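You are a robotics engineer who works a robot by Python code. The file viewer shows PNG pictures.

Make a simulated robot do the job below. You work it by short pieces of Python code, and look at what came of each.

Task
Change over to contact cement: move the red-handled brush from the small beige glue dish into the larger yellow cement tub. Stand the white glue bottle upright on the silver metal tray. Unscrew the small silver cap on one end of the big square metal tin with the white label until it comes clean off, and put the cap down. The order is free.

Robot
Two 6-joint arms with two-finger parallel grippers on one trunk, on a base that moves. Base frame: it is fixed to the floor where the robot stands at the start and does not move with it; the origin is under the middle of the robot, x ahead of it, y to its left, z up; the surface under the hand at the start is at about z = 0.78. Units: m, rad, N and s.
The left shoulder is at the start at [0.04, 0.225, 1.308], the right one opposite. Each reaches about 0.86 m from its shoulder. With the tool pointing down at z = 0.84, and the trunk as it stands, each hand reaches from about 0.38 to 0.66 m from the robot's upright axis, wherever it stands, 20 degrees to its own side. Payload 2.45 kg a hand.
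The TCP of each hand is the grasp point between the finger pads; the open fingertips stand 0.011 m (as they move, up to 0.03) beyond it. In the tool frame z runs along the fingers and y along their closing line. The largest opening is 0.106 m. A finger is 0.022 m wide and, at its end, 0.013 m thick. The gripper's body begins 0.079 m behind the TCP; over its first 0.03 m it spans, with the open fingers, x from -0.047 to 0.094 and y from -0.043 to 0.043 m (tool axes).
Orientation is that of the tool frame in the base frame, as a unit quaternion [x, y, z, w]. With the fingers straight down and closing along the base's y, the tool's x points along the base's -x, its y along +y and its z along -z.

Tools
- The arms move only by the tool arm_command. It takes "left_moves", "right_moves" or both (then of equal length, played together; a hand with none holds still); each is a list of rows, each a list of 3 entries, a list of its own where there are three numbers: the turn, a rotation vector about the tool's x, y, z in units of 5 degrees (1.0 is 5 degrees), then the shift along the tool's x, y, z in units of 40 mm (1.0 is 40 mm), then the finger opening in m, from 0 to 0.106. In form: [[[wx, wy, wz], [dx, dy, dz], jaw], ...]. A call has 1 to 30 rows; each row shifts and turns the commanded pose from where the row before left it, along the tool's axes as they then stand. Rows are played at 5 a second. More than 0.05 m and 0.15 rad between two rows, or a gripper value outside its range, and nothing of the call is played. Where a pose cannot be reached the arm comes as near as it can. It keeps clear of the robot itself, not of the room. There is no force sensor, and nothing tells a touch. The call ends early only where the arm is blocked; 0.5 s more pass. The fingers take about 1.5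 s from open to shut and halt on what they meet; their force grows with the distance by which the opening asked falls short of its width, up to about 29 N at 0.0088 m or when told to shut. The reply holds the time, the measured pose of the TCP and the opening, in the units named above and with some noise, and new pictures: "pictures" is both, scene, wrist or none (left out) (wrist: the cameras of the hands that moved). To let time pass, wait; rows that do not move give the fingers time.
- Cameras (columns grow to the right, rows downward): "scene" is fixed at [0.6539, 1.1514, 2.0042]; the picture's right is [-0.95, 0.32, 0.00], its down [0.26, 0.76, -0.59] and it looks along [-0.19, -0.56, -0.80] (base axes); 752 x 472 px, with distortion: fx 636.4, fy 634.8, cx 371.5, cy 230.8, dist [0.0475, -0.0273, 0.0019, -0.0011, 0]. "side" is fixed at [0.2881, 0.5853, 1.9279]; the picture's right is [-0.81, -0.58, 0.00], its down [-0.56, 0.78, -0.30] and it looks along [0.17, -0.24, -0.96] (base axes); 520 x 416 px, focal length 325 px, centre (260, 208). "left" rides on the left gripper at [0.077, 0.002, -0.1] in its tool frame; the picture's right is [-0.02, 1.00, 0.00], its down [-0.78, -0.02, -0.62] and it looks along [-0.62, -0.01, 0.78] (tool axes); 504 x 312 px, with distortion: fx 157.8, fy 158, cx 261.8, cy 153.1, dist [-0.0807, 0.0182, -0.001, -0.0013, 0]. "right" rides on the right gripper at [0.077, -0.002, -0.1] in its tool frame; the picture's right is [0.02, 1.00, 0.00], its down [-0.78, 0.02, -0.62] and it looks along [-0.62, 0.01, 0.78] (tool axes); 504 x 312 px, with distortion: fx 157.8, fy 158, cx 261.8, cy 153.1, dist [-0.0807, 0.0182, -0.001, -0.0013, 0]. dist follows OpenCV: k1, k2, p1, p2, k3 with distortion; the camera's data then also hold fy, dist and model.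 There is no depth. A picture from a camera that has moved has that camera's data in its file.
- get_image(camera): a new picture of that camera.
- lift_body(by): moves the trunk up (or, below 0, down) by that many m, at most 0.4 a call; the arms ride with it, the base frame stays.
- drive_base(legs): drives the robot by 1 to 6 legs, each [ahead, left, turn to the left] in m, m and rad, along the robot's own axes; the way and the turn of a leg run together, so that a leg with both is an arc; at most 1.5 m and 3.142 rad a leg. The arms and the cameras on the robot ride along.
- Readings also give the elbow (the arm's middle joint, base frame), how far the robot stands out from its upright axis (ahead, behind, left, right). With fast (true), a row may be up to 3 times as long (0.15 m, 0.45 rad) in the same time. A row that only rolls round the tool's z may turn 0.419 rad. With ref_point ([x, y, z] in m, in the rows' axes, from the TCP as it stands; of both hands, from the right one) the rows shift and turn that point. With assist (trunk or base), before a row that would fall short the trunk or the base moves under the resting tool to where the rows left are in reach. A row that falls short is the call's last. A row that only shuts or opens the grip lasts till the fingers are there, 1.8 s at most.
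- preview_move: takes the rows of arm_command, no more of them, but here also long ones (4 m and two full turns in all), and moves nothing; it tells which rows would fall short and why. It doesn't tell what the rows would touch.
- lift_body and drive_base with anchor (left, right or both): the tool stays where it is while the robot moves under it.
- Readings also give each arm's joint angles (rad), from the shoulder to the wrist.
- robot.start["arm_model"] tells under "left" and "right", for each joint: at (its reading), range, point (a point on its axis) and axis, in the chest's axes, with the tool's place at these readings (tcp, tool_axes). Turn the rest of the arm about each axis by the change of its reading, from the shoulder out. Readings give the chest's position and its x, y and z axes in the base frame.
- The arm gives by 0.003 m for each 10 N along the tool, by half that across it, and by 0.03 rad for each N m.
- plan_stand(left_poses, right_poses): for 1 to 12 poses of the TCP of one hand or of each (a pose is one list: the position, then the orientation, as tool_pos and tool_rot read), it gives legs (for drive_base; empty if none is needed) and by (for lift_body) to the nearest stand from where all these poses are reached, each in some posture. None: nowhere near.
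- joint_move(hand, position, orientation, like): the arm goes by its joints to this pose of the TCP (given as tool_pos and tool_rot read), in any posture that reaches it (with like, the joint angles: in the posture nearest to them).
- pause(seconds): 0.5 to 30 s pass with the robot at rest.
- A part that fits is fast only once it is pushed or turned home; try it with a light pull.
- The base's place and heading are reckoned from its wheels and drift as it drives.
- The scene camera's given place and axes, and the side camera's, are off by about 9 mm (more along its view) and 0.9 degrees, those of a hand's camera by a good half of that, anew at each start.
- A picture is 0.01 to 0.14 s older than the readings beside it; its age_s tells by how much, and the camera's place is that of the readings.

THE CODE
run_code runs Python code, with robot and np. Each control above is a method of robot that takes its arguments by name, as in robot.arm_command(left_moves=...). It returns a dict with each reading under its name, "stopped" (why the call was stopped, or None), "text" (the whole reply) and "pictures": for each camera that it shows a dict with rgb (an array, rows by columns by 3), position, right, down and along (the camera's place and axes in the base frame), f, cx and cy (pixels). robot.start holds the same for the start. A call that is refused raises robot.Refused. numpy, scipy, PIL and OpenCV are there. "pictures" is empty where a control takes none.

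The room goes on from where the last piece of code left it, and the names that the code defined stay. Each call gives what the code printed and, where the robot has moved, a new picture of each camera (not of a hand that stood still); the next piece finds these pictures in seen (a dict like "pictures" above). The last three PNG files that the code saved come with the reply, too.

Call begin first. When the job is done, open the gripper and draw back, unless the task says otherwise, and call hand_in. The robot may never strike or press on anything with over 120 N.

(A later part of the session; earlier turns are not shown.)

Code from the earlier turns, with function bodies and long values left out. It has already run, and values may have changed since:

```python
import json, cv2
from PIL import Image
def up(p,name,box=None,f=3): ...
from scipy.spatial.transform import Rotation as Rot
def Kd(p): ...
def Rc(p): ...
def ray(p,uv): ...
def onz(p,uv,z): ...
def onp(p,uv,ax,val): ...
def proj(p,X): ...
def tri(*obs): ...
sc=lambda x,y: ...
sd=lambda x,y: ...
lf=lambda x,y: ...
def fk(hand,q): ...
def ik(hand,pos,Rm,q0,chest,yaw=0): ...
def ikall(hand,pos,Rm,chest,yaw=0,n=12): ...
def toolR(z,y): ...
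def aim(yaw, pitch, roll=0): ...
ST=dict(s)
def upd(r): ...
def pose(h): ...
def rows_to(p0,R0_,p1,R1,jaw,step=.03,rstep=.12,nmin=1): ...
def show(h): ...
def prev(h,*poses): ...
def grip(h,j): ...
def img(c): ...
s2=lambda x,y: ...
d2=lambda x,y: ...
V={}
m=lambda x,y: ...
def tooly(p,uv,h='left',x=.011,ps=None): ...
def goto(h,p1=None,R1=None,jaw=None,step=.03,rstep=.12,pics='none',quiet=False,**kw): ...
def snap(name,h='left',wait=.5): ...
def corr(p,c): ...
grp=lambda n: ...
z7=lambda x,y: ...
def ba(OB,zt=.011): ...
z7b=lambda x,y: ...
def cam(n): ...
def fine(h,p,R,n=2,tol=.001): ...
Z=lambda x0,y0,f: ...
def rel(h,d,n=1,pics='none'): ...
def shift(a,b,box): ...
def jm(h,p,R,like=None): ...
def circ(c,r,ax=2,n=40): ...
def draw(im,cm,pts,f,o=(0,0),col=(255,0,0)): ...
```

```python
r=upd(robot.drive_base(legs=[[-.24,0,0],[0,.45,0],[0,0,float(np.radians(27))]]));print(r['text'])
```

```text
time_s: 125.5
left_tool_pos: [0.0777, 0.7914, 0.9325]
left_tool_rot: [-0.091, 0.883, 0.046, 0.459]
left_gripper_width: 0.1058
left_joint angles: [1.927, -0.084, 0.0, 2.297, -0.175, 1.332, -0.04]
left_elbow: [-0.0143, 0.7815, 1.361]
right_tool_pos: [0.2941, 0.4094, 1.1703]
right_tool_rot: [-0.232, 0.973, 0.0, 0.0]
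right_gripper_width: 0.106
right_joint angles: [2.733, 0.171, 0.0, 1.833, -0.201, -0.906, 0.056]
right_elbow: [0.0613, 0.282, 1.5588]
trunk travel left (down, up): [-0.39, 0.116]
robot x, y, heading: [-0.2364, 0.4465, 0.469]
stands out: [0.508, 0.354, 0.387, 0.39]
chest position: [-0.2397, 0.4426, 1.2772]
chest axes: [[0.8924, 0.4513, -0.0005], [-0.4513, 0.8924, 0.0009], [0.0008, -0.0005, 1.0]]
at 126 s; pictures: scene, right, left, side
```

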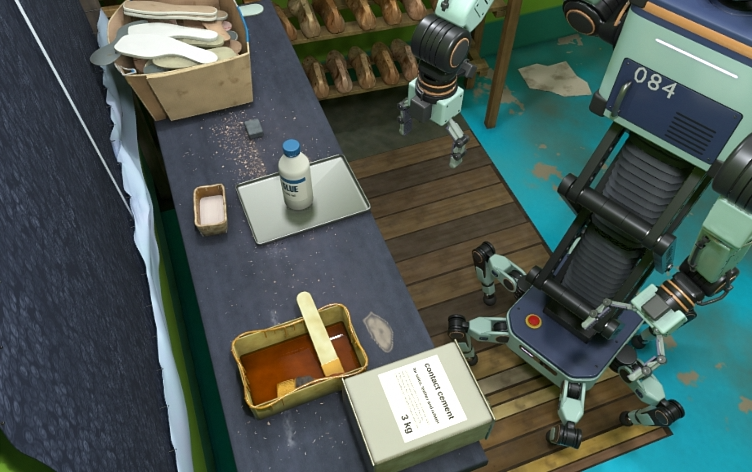

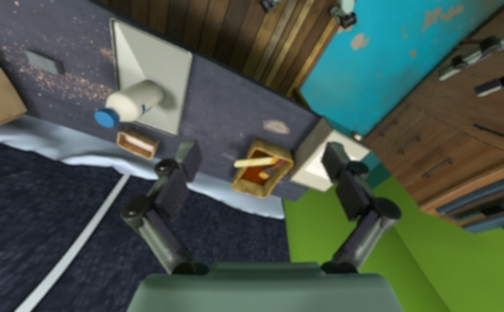

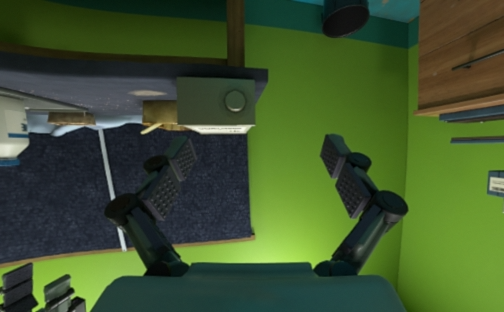

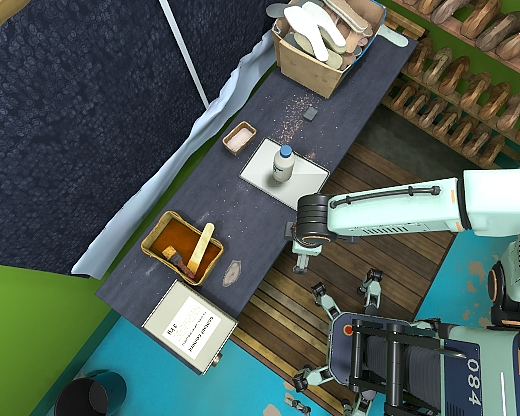

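```python
goto('left',[.15,.785,.98],aim(0,25))
upd(robot.lift_body(by=-.115));show('left');show('right')
goto('left',[.20,.785,.84],aim(0,0))
snap('cA')
prev('left',([.24,.785,.835],aim(0,0,90)),([.24,.785,.835],aim(0,0,160)))
prev('left',([.24,.785,.835],aim(0,0,-90)),([.24,.785,.835],aim(0,0,-160)))
goto('left',[.24,.785,.835],aim(0,0,90));snap('cB')
goto('left',[.24,.785,.835],aim(0,0,160));snap('cC')
up(V['cA'],'a.png',None,3);up(V['cB'],'b.png',None,3);up(V['cC'],'c.png',None,3)
```

```text
err [-0.0011  0.001   0.0036] [-0.0966 -0.0918 -0.0616]
left pos [0.1489 0.786  0.9836] z [ 0.907  -0.0017 -0.4212] y [ 0.0011  1.     -0.0017] w 0.1058 q [2.014, -0.038, 0.0, 2.171, -0.417, 1.285, -0.051] stop None
left pos [0.1498 0.7861 0.8671] z [ 0.907  -0.0006 -0.4212] y [-0.0006  1.     -0.0028] w 0.1058 q [2.005, -0.038, 0.0, 2.166, -0.417, 1.288, -0.052] stop None
right pos [0.2936 0.4099 1.0569] z [ 0.  0. -1.] y [-0.4512  0.8924  0.    ] w 0.106 q [2.731, 0.173, 0.0, 1.836, -0.204, -0.899, 0.058] stop None
err [-0.001   0.0016 -0.0003] [ 0.162  -0.2429  0.    ]
left pos [0.199  0.7866 0.8397] z [ 1.     -0.      0.0042] y [-0.      1.      0.0028] w 0.1058 q [1.634, -0.072, 0.0, 1.768, -0.401, 1.702, -0.051] stop None
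every row is in reach
every row is in reach
err [-0.0004 -0.001   0.0003] [ 0.     -0.1146 -0.1146]
left pos [0.2396 0.784  0.8353] z [ 1.    -0.002  0.002] y [-0.002  0.     1.   ] w 0.1058 q [1.618, -0.12, 0.0, 1.634, -0.349, 1.59, -1.571] stop None
err [ 0.0004 -0.0016  0.0005] [0.0497 0.4411 0.169 ]
left pos [0.2404 0.7834 0.8355] z [ 1.      0.003  -0.0077] y [ 0.0054 -0.94    0.3412] w 0.1058 q [1.623, -0.124, 0.0, 1.639, -0.34, 1.58, -2.794] stop None
at 138 s; pictures: scene, right, left, side, a.png, b.png, c.png
```

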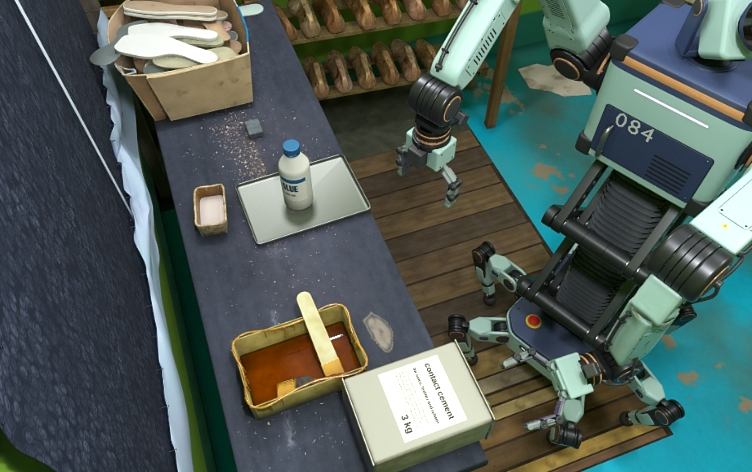

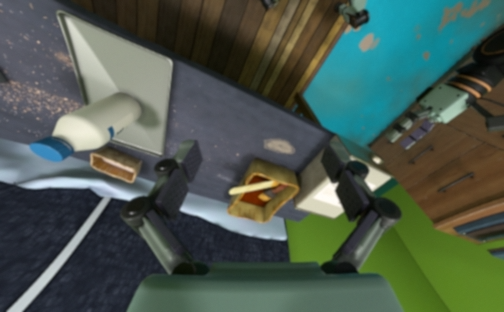

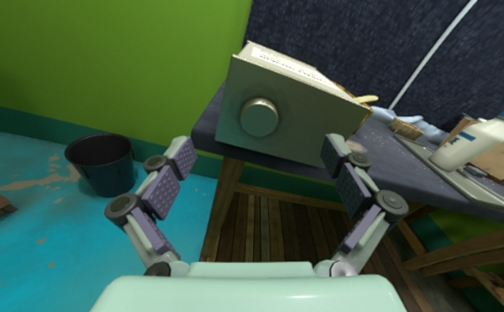

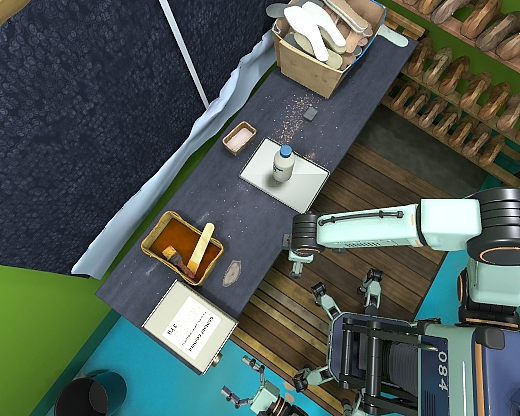

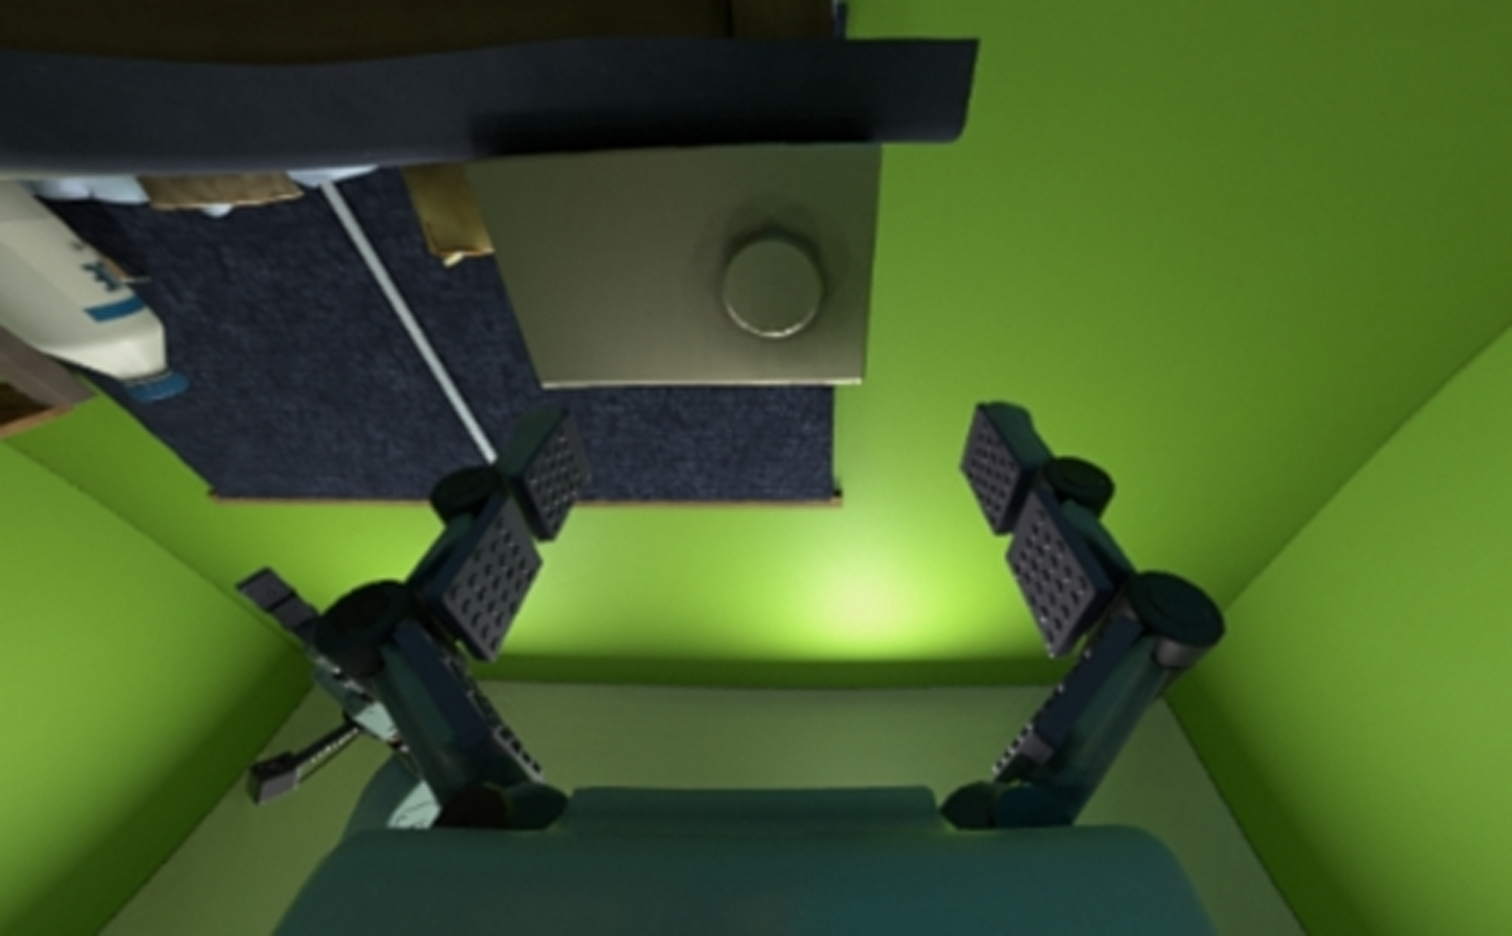

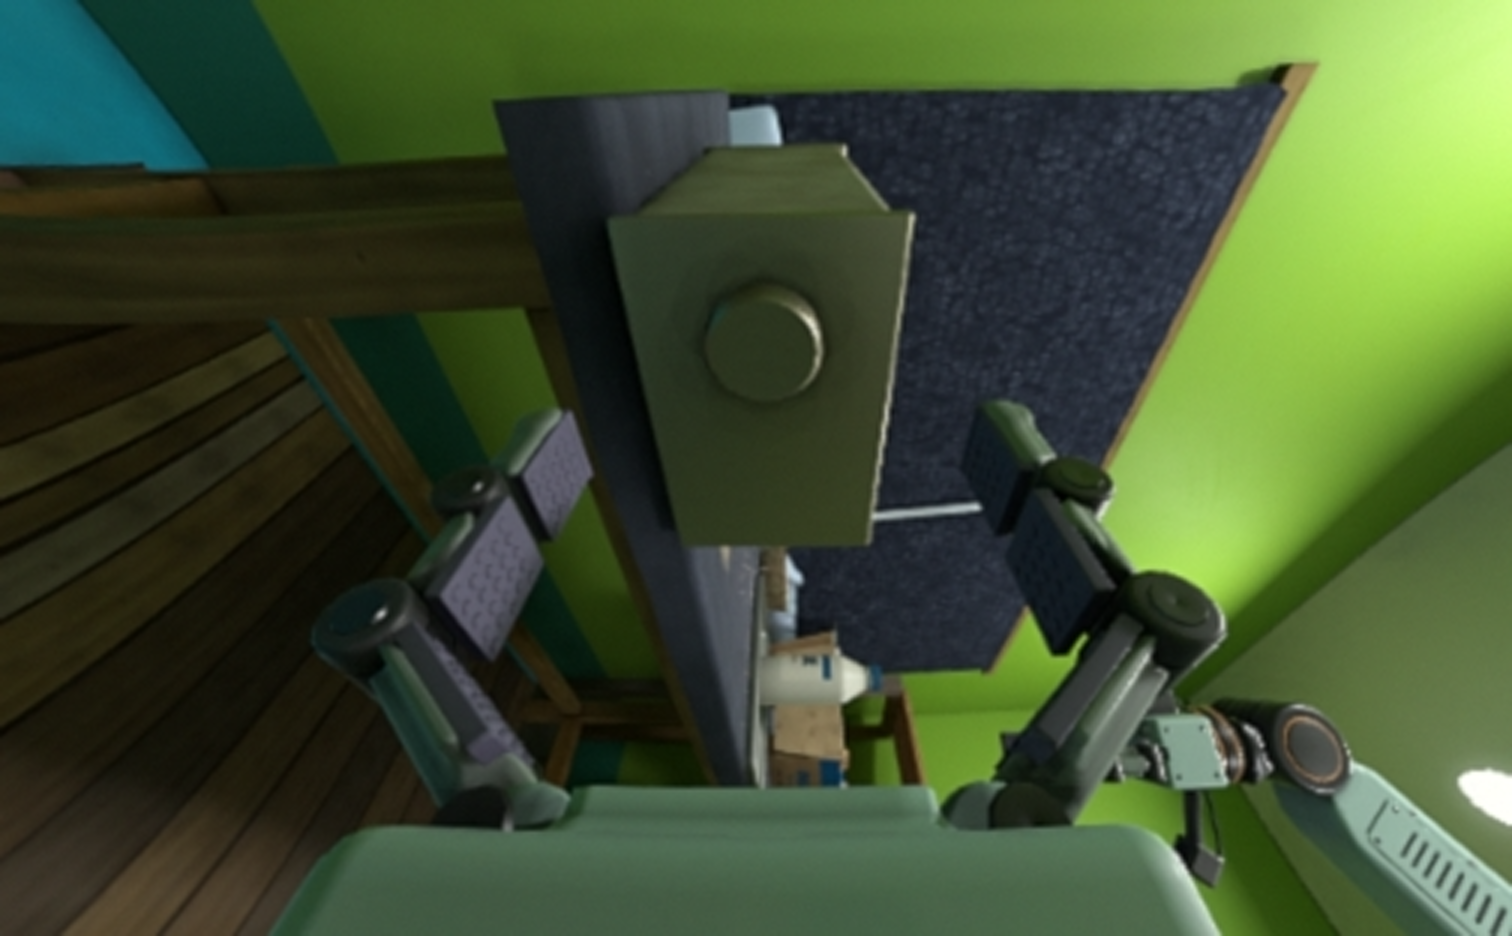

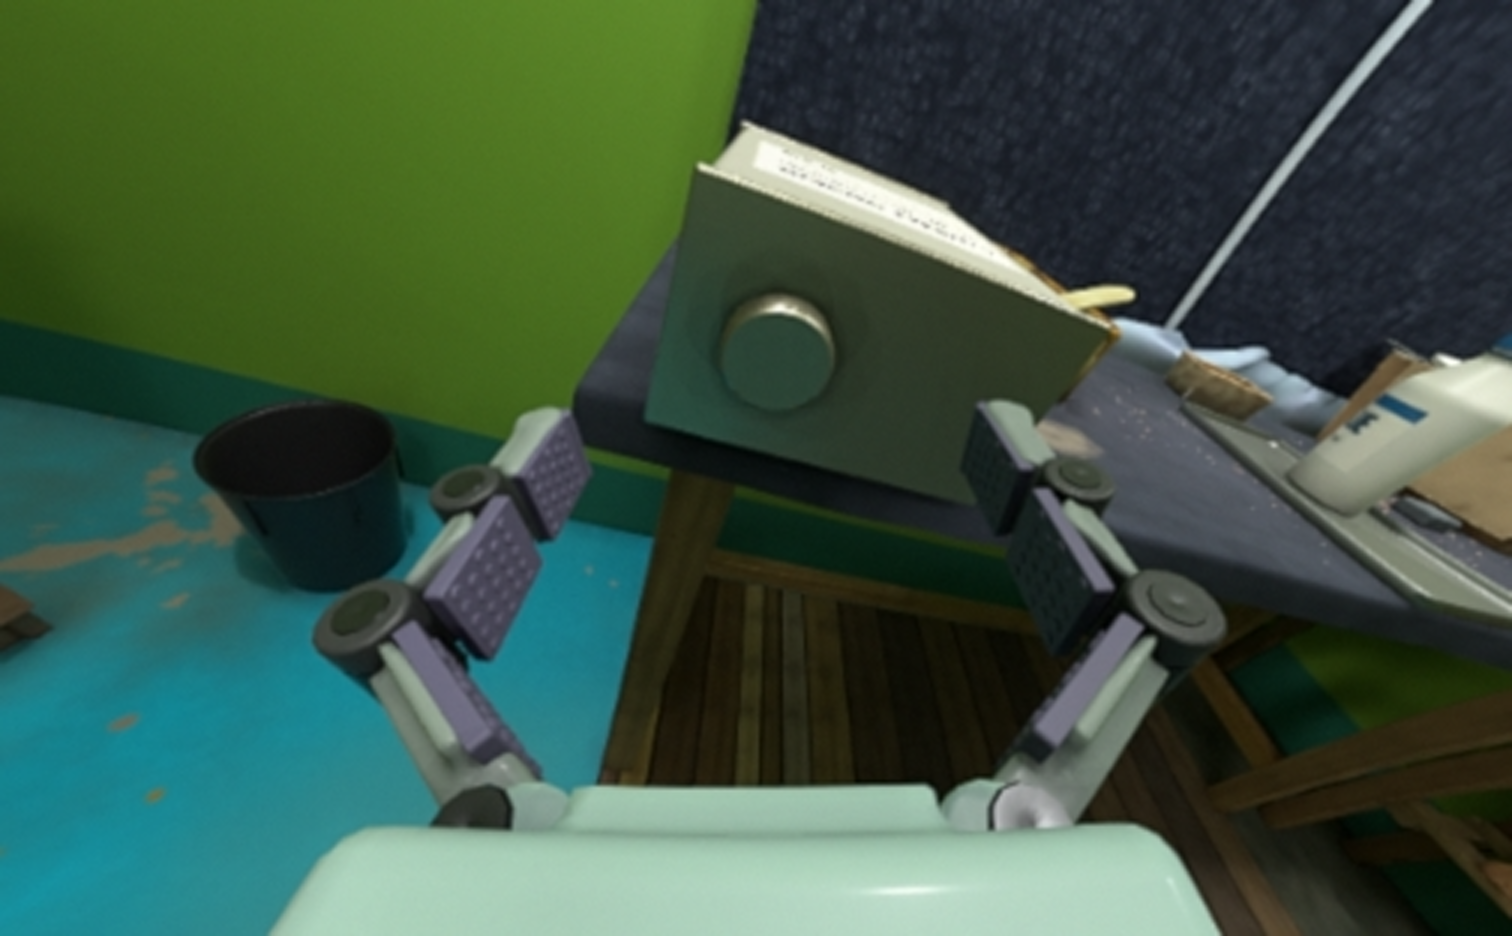

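```python
goto('left',[.24,.785,.835],aim(0,0,40),rstep=.14)
goto('left',[.24,.785,.835],aim(0,0,-90),rstep=.14);snap('cD')
def en(im):
    im=im.astype(np.float32)/255;return (np.clip(im*1.5,0,1)**.8*255).astype(np.uint8)
tiles=[en(V[k]['rgb'][y0:y0+64,226:290]) for k,y0 in(('cA',60),('cB',82),('cC',82),('cD',82))]
up(np.vstack([np.hstack(tiles[:2]),np.hstack(tiles[2:])]),'a.png',None,10)
up(V['cD'],'b.png',None,3)
```

```text
err [0.0001 0.0012 0.001 ] [ 0.0977 -0.0484 -0.1038]
left pos [0.2401 0.7862 0.836 ] z [ 1.     -0.0018  0.0008] y [0.0008 0.7649 0.6441] w 0.1058 q [1.618, -0.117, 0.0, 1.632, -0.351, 1.588, -0.698] stop None
err [-0.0001 -0.0007 -0.0008] [ 0.172 -0.172  0.172]
left pos [0.2399 0.7843 0.8342] z [1.    0.003 0.003] y [ 0.003  0.003 -1.   ] w 0.1058 q [1.613, -0.122, 0.0, 1.63, -0.344, 1.592, 1.567] stop None
at 146 s; pictures: scene, left, side, a.png, b.png
```

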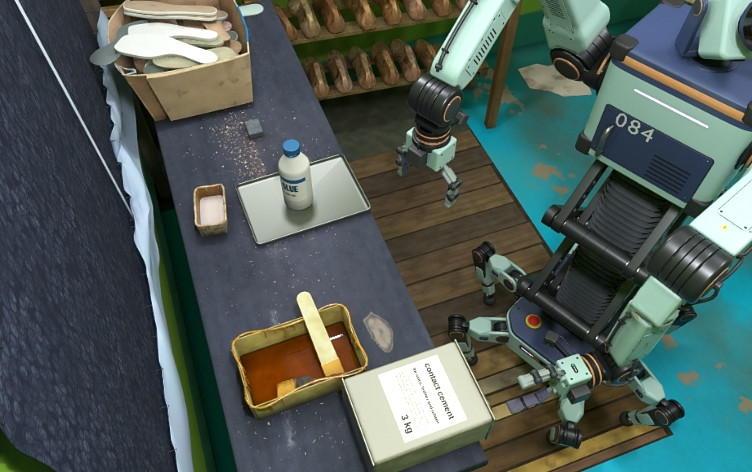

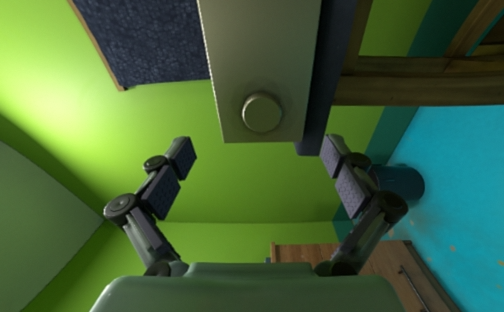

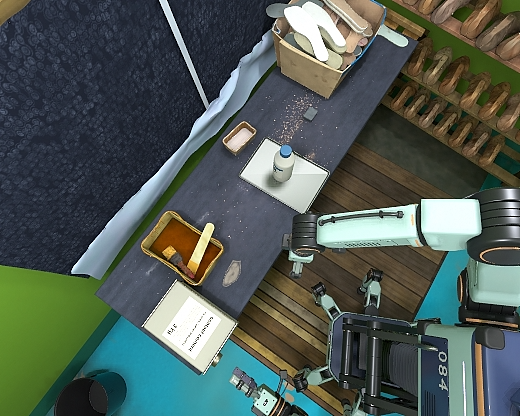

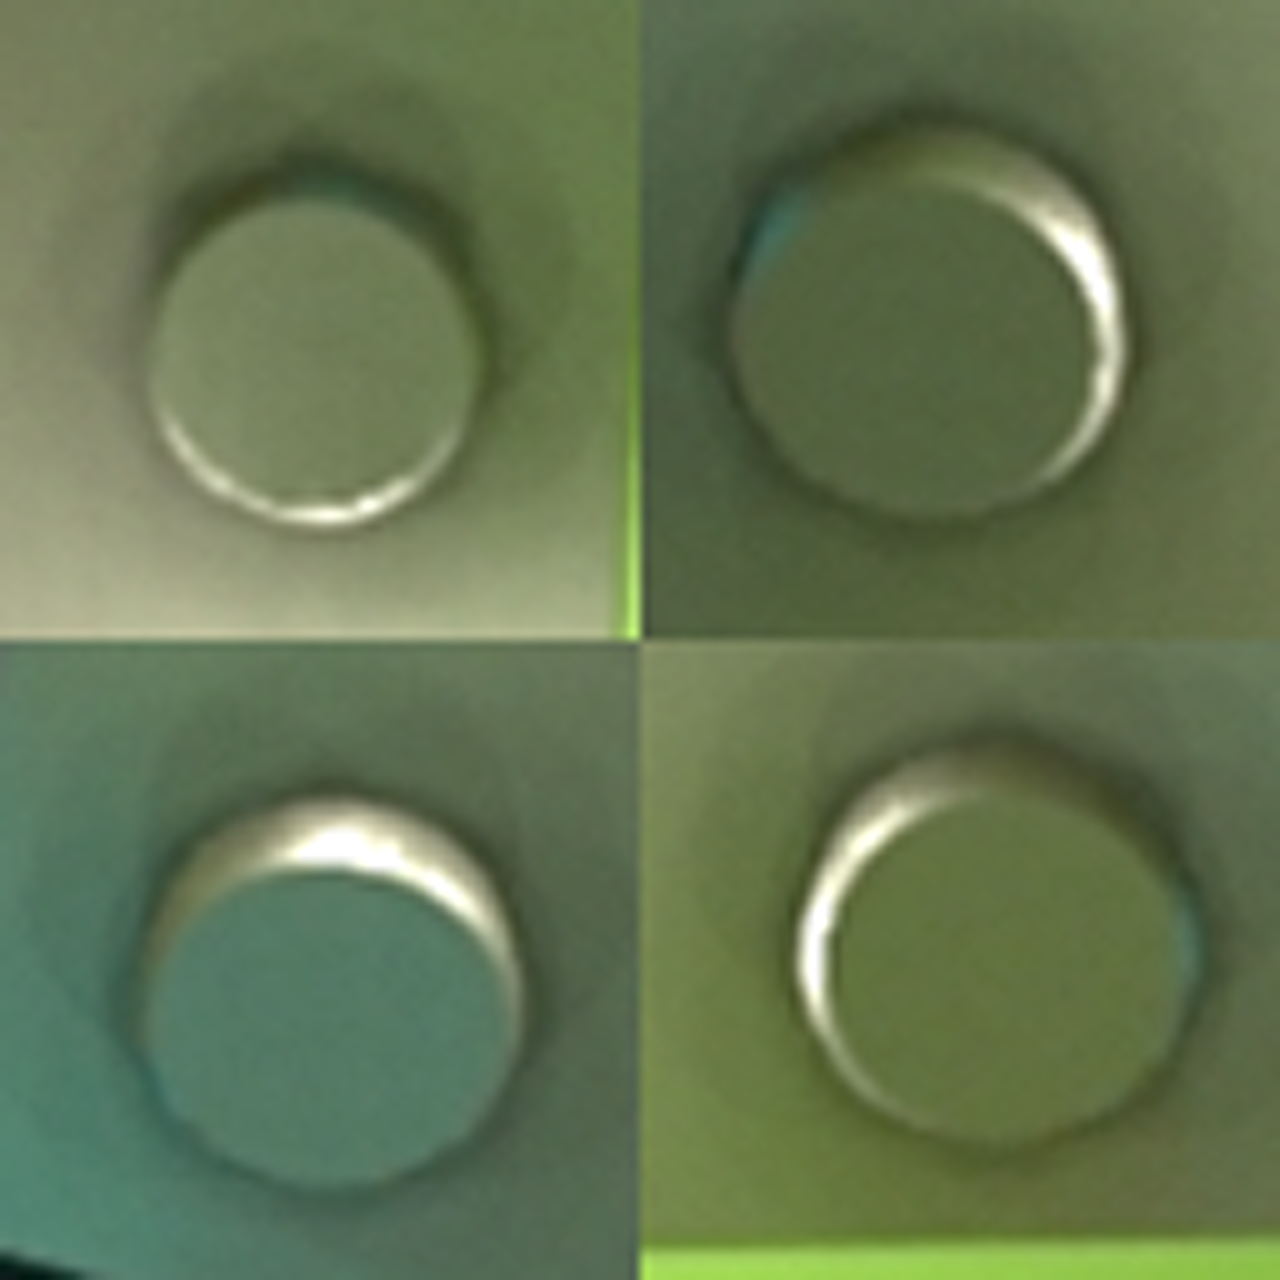

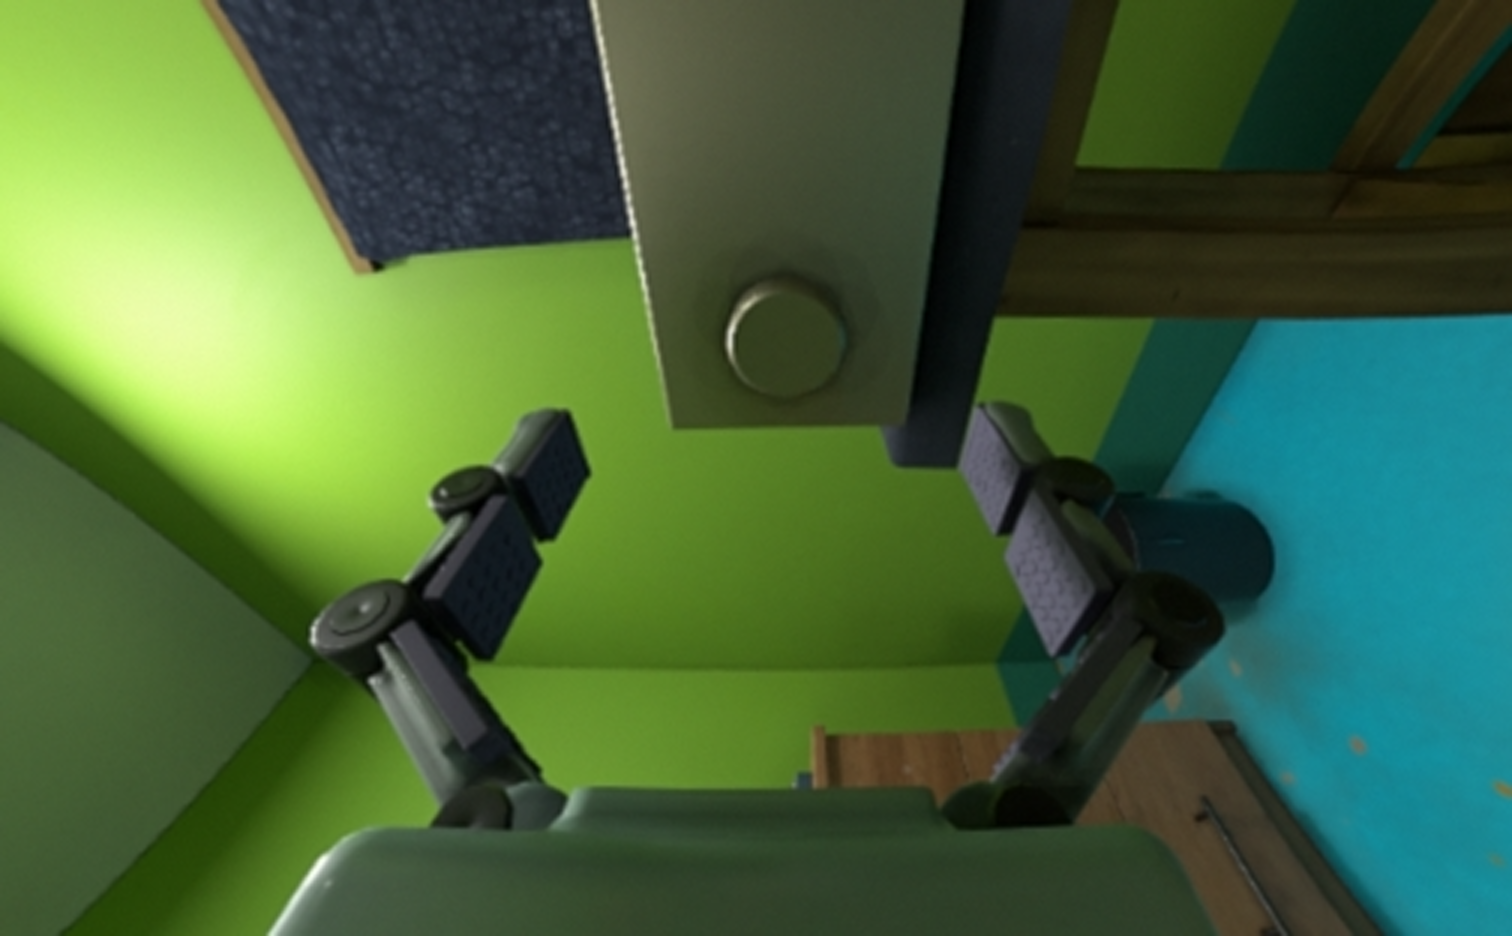

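```python
t=lambda y0,x,y:(226+(x%640+.5)/10-.5,y0+(y%640+.5)/10-.5)
OC={'cap':dict(cA=t(60,317,354),cB=t(82,920,345),cC=t(82,328,1025),cD=t(82,1002,963)),
'TL':dict(cA=lf(862,382),cB=lf(913,213),cC=lf(698,165),cD=lf(672,428)),
'BL':dict(cA=lf(882,144),cB=lf(609,218),cC=lf(645,421),cD=lf(906,425)),
'TR':dict(cA=lf(542,386),cB=lf(870,544),cC=lf(1111,328)),
'BR':dict(cA=lf(465,164),cB=lf(682,545)),
'rTL':dict(cB=lf(845,146),cC=lf(743,123)),
'rTR':dict(cC=lf(946,205)),
}
for n,o in OC.items():
    if len(o)>1: print(n,*tri(*[(cam(v),uv) for v,uv in o.items()]))
cc=tri(*[(cam(v),uv) for v,uv in OC['cap'].items()])[0]
tiles=[]
for k,y0 in(('cA',60),('cB',82),('cC',82),('cD',82)):
    im=cv2.resize(en(V[k]['rgb'][y0:y0+64,226:290]),None,fx=8,fy=8,interpolation=cv2.INTER_CUBIC)
    draw(im,cam(k),circ(cc,.021,0),8,(226,y0));draw(im,cam(k),circ(cc+[.018,0,0],.0225,0),8,(226,y0),(0,0,255));tiles.append(im)
Image.fromarray(np.vstack([np.hstack(tiles[:2]),np.hstack(tiles[2:])])).save('a.png')
```

```text
cap [0.3026 0.7822 0.8306] [0.0006, 0.0005, 0.0007, 0.0006]
TL [0.3131 0.8261 0.8832] [0.0012, 0.0008, 0.0005, 0.0006]
BL [0.314  0.8268 0.7791] [0.0007, 0.0004, 0.0003, 0.0005]
TR [0.316  0.6586 0.8833] [0.0012, 0.0008, 0.0009]
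BR [0.3171 0.6583 0.7798] [0.0013, 0.0013]
rTL [0.5543 0.8319 0.8855] [0.0, 0.0]
at 146 s; pictures: a.png
```

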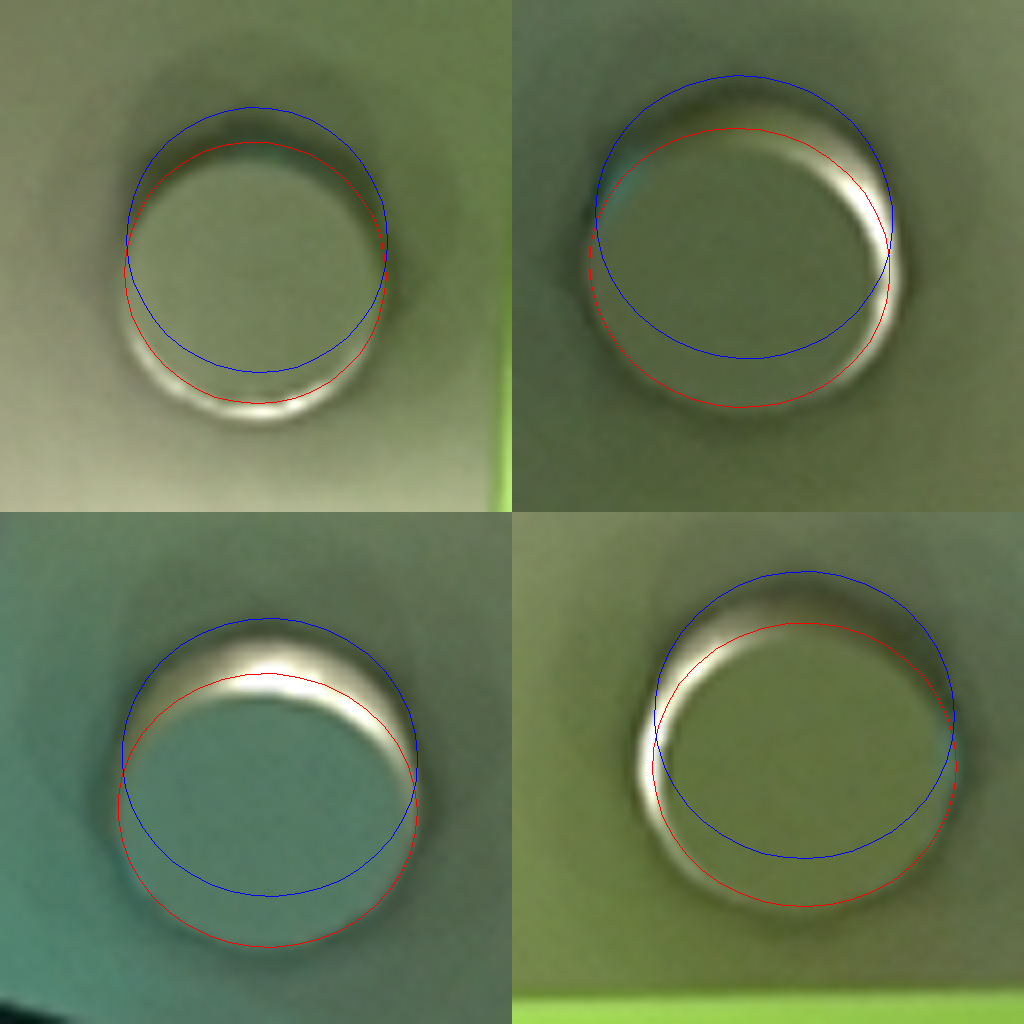

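```python
ch=np.array(ST['chest position']);hd=ST['robot x, y, heading'][2];print(ch,hd)
Rh=aim(68,35)
for p in([.38,.62,1.0],[.40,.68,.95],[.40,.68,.90]): print(ikall('right',p,Rh,ch,hd,n=6))
q,e=ik('right',[.38,.62,1.0],Rh,[2.3,-.2,0,1.7,-.7,.5,.5],ch,hd);print(q,e)
q0=np.array(ST['right_joint angles']);Rz=Rot.from_euler('z',hd).as_matrix()
for t_ in np.linspace(0,1,6): print(Rz@fk('right',q0+(q-q0)*t_)[0]+ch)
```

```text
[-0.2393  0.4439  1.1645] 0.469
[array([ 2.3342,  0.0483,  0.    ,  1.7336, -1.2844,  0.5985,  0.7066])]
[array([ 2.125 , -0.0782,  0.    ,  1.4863, -1.2121,  0.5883,  0.7713])]
[array([ 2.002 , -0.0746,  0.    ,  1.428 , -1.1244,  0.6053,  0.6597])]
[ 2.3342  0.0483  0.      1.7336 -1.2844  0.5985  0.7066] 1.9083462406632153e-12
[0.2949 0.4095 1.0564]
[0.3639 0.4209 1.0377]
[0.4149 0.4547 1.0296]
[0.4376 0.5073 1.0237]
[0.4258 0.5674 1.0142]
[0.38 0.62 1.  ]
at 146 s; pictures: none, as the robot has not moved
```

```python
jm('right',[.38,.62,1.0],Rh,q)
goto('right',[.40,.685,.95],Rh,jaw=.05,step=.02)
goto('right',[.40,.685,.918],Rh,step=.01)
snap('rA','right');up(V['rA'],'a.png',None,3)
V['S9']=img('scene');up(V['S9'],'b.png',(330,280,580,472),5)
```

```text
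right pos [0.3809 0.6203 0.9997] z [ 0.3061  0.7602 -0.5731] y [-0.9281  0.3722 -0.002 ] w 0.106 q [2.332, 0.049, 0.0, 1.726, -1.295, 0.597, 0.716] stop None
err [-0.0016  0.0001  0.0015] [-0.1823  0.1391  0.0917]
right pos [0.3984 0.6851 0.9515] z [ 0.3042  0.7582 -0.5767] y [-0.9278  0.3731  0.0011] w 0.0499 q [2.119, -0.089, 0.0, 1.468, -1.225, 0.583, 0.796] stop None
err [ 0.0005  0.     -0.002 ] [ 0.3748 -0.0394 -0.1348]
right pos [0.4005 0.685  0.916 ] z [ 0.309   0.7625 -0.5684] y [-0.9263  0.3768  0.0018] w 0.0499 q [2.033, -0.086, 0.0, 1.431, -1.14, 0.597, 0.7] stop None
at 153 s; pictures: scene, right, side, a.png, b.png
```

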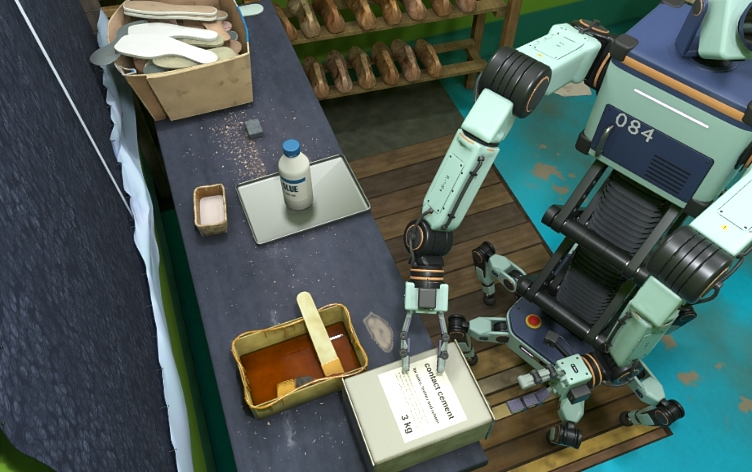

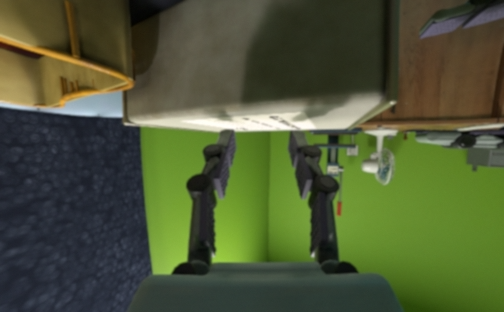

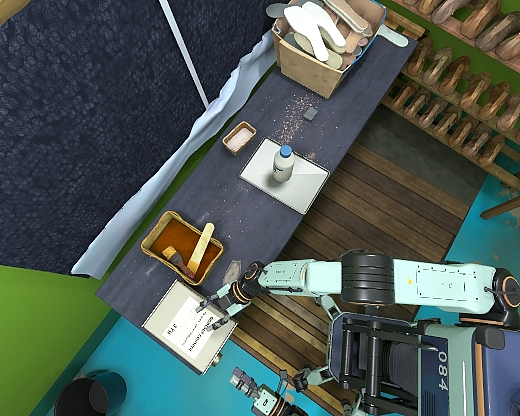

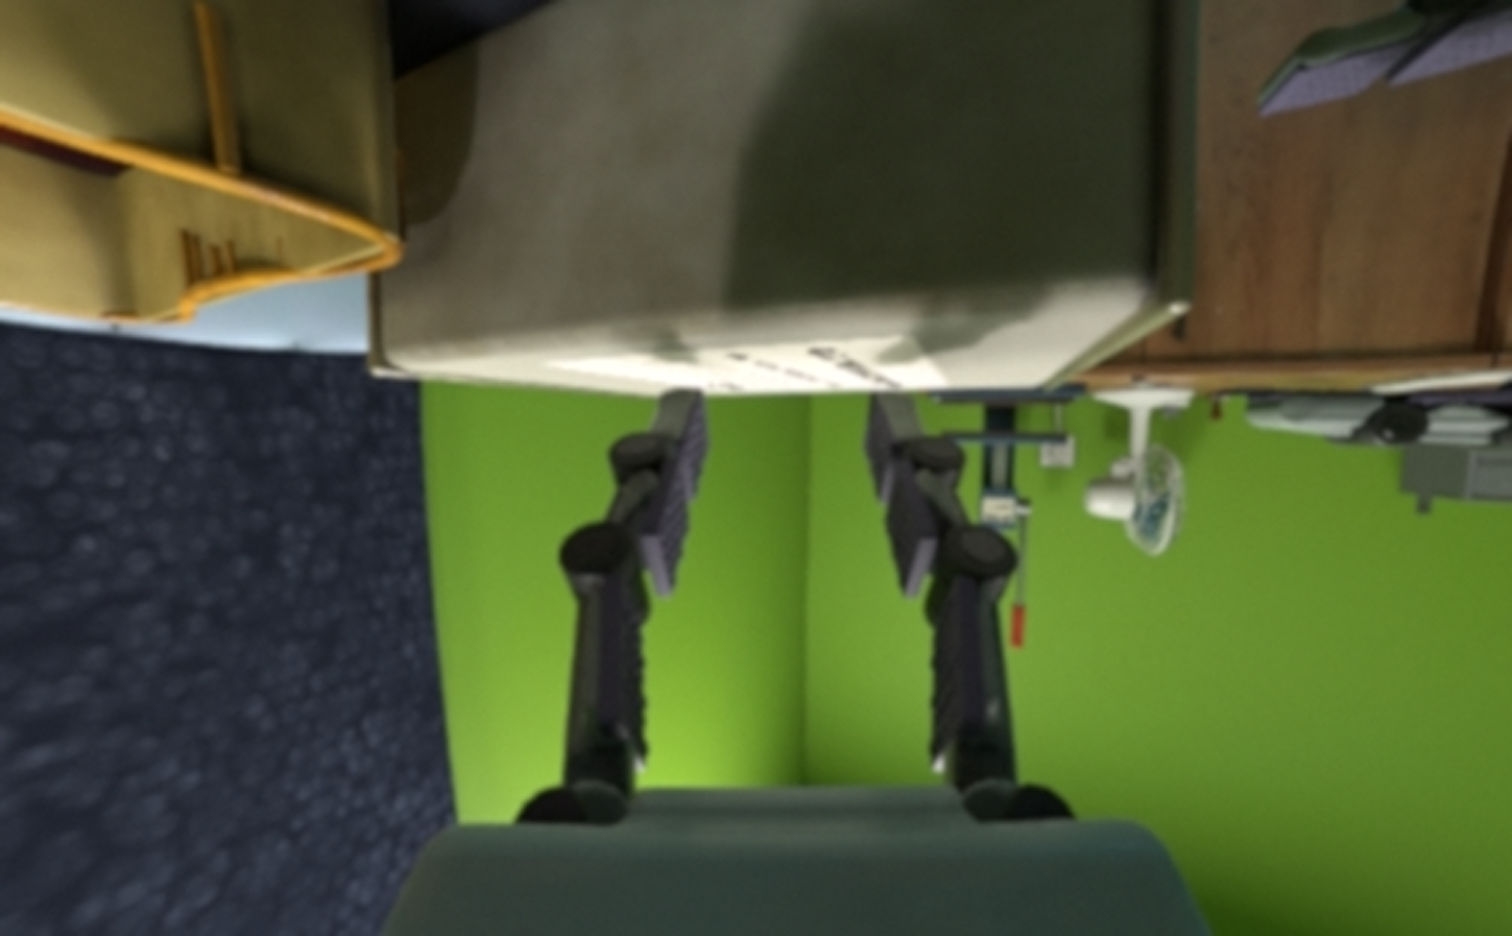

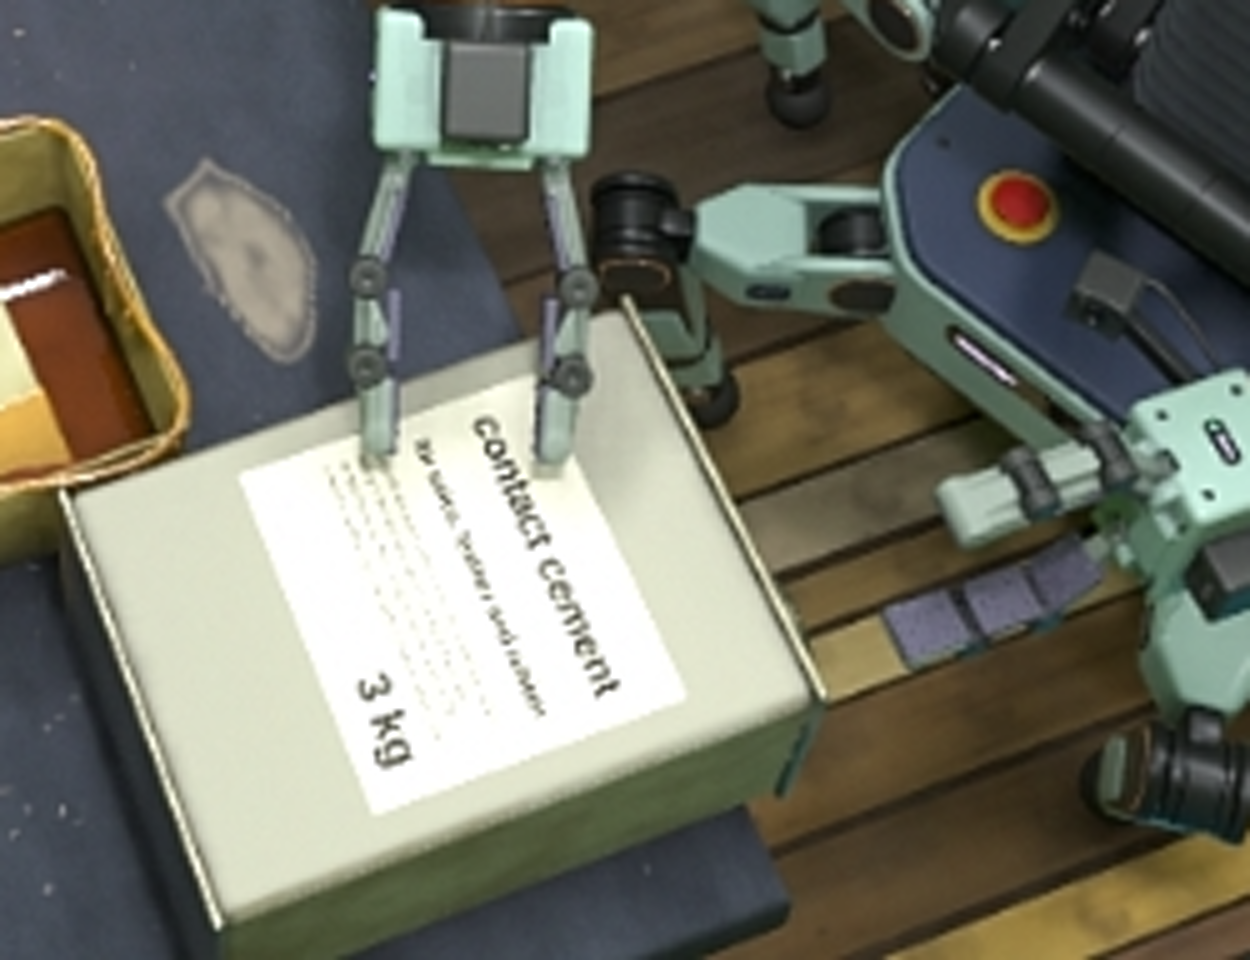

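```python
def avgpose(h,n=2):
    acc=[]
    for k in range(n):
        upd(robot.pause(seconds=.5));acc.append(pose(h))
    pm=np.mean([a[0] for a in acc],0);Rm=Rot.from_matrix([a[1] for a in acc]).mean()
    ST[h+'_tool_pos']=pm;ST[h+'_tool_rot']=Rm.as_quat();return pm,Rm.as_matrix()
p0,_=avgpose('right');zc=p0[2];print(p0)
for i in range(11):
    rel('right',[0,0,-.002]);zc-=.002;p,R=avgpose('right',1);print(round(zc,4),p,R[:,2],round(p[2]-zc,4))
    if p[2]-zc>.003:break
snap('rB','right',0);up(V['rB'],'a.png',(130,70,400,200),5)
```

```text
[0.4005 0.6848 0.9163]
0.9142 [0.401  0.6848 0.9147] [ 0.309   0.7625 -0.5684] 0.0004
0.9122 [0.4011 0.6848 0.9129] [ 0.309   0.7625 -0.5684] 0.0007
0.9102 [0.4014 0.6848 0.9114] [ 0.309   0.7625 -0.5684] 0.0011
0.9082 [0.4008 0.6846 0.9101] [ 0.309   0.7625 -0.5684] 0.0019
0.9062 [0.4003 0.6846 0.9081] [ 0.3114  0.7618 -0.568 ] 0.0019
0.9042 [0.4003 0.6846 0.908 ] [ 0.3179  0.7619 -0.5643] 0.0038
at 160 s; pictures: scene, right, side, a.png
```

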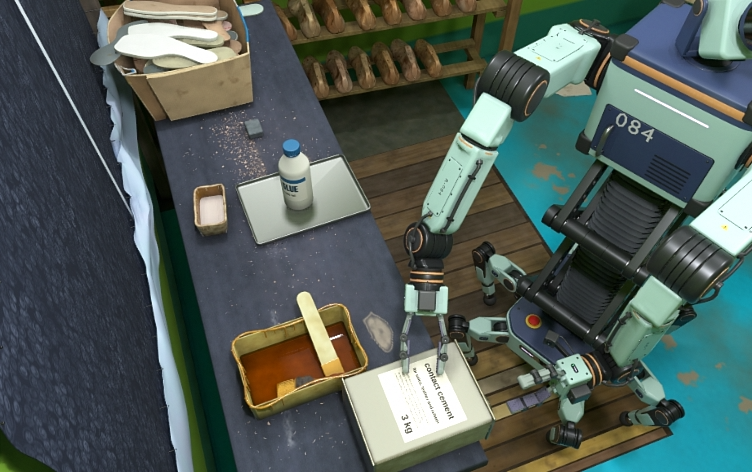

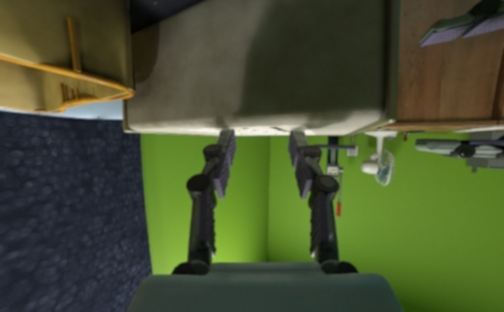

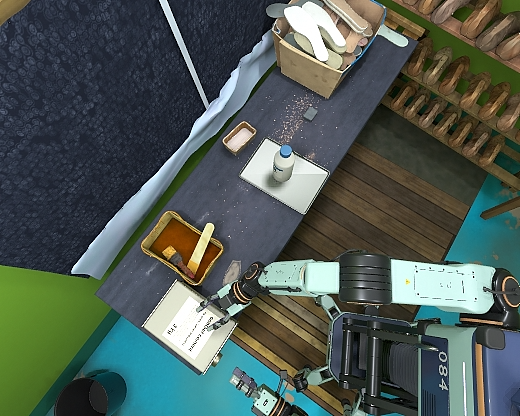

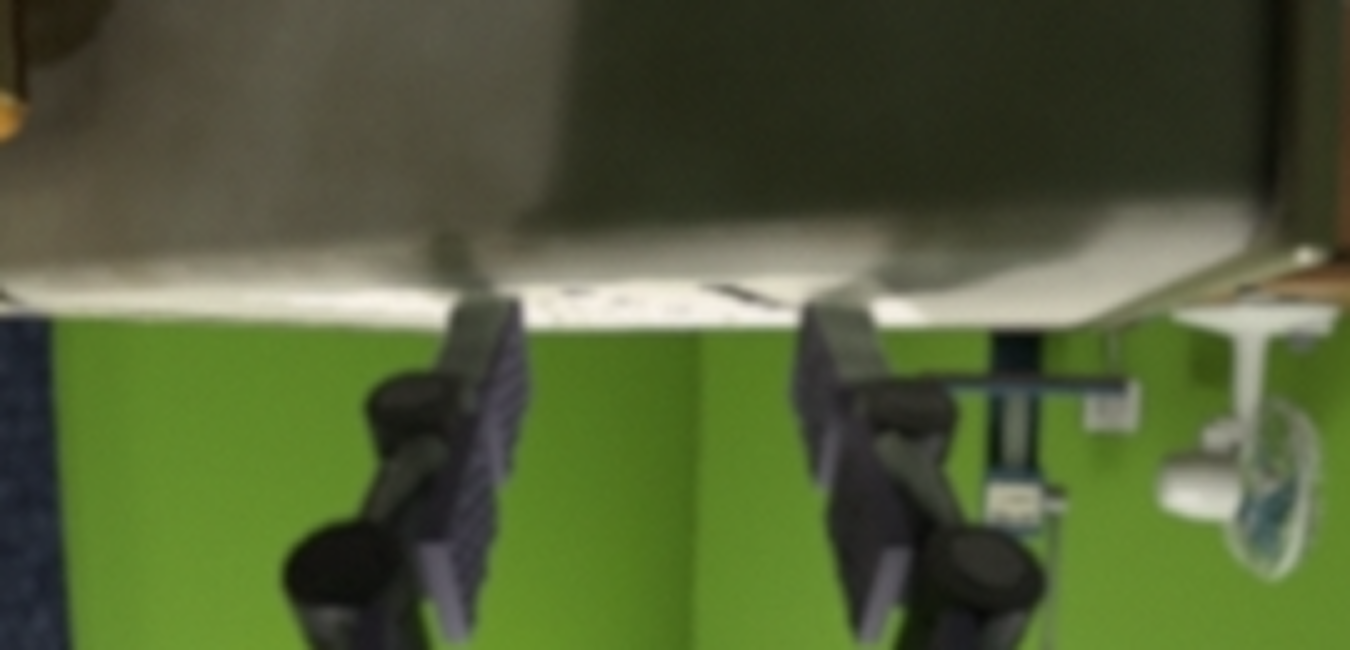

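```python
rel('right',[0,0,-.002]);print(avgpose('right',1)[0])
YAW=1.3
ax=aim(YAW,0)[:,2]
capc=np.array([.3005,.7822,.8308])
def onax(x): return capc+ax*(x-capc[0])/ax[0]
avgpose('left')
goto('left',onax(.25),aim(YAW,0,30),rstep=.14,jaw=.07)
goto('left',onax(.25),aim(YAW,0,160),rstep=.14)
avgpose('left')
goto('left',onax(.272),aim(YAW,0,160),step=.008)
p,R=avgpose('left');print(p-onax(p[0]),R[:,2]-ax)
snap('cE',wait=0)
print('cap',tri(*[(cam(v),uv) for v,uv in OC['cap'].items()]))
im=cv2.resize(en(V['cE']['rgb'][60:200,180:340]),None,fx=7,fy=7,interpolation=cv2.INTER_CUBIC)
draw(im,cam('cE'),circ(capc,.0205,0),7,(180,60));draw(im,cam('cE'),circ(onax(.3145),.022,0),7,(180,60),(0,0,255));Image.fromarray(im).save('a.png')
```

```text
[0.4001 0.6845 0.9078]
err [-0.0008  0.0009  0.0005] [-0.2608  0.3142 -0.2924]
left pos [0.2492 0.782  0.8313] z [ 0.9998  0.0176 -0.0056] y [-0.0125  0.8682  0.4961] w 0.0701 q [1.607, -0.148, 0.0, 1.597, -0.304, 1.557, -0.511] stop None
err [-0.0006 -0.0025  0.0001] [ 0.0384 -0.2393  0.1417]
left pos [0.2494 0.7786 0.8309] z [0.9997 0.0252 0.0042] y [ 0.0222 -0.9396  0.3415] w 0.0701 q [1.597, -0.157, 0.0, 1.59, -0.286, 1.569, -2.787] stop None
err [-0.0014 -0.0011 -0.0011] [-0.0413 -0.2542  0.0617]
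left pos [0.2706 0.7805 0.8297] z [0.9997 0.0238 0.0044] y [ 0.0208 -0.9392  0.3428] w 0.0701 q [1.592, -0.169, 0.0, 1.52, -0.274, 1.506, -2.77] stop None
[ 0.     -0.0008 -0.0009] [-0.      0.0011  0.0044]
cap (array([0.3026, 0.7822, 0.8306]), [0.0006, 0.0005, 0.0007, 0.0006])
at 173 s; pictures: scene, left, side, a.png
```

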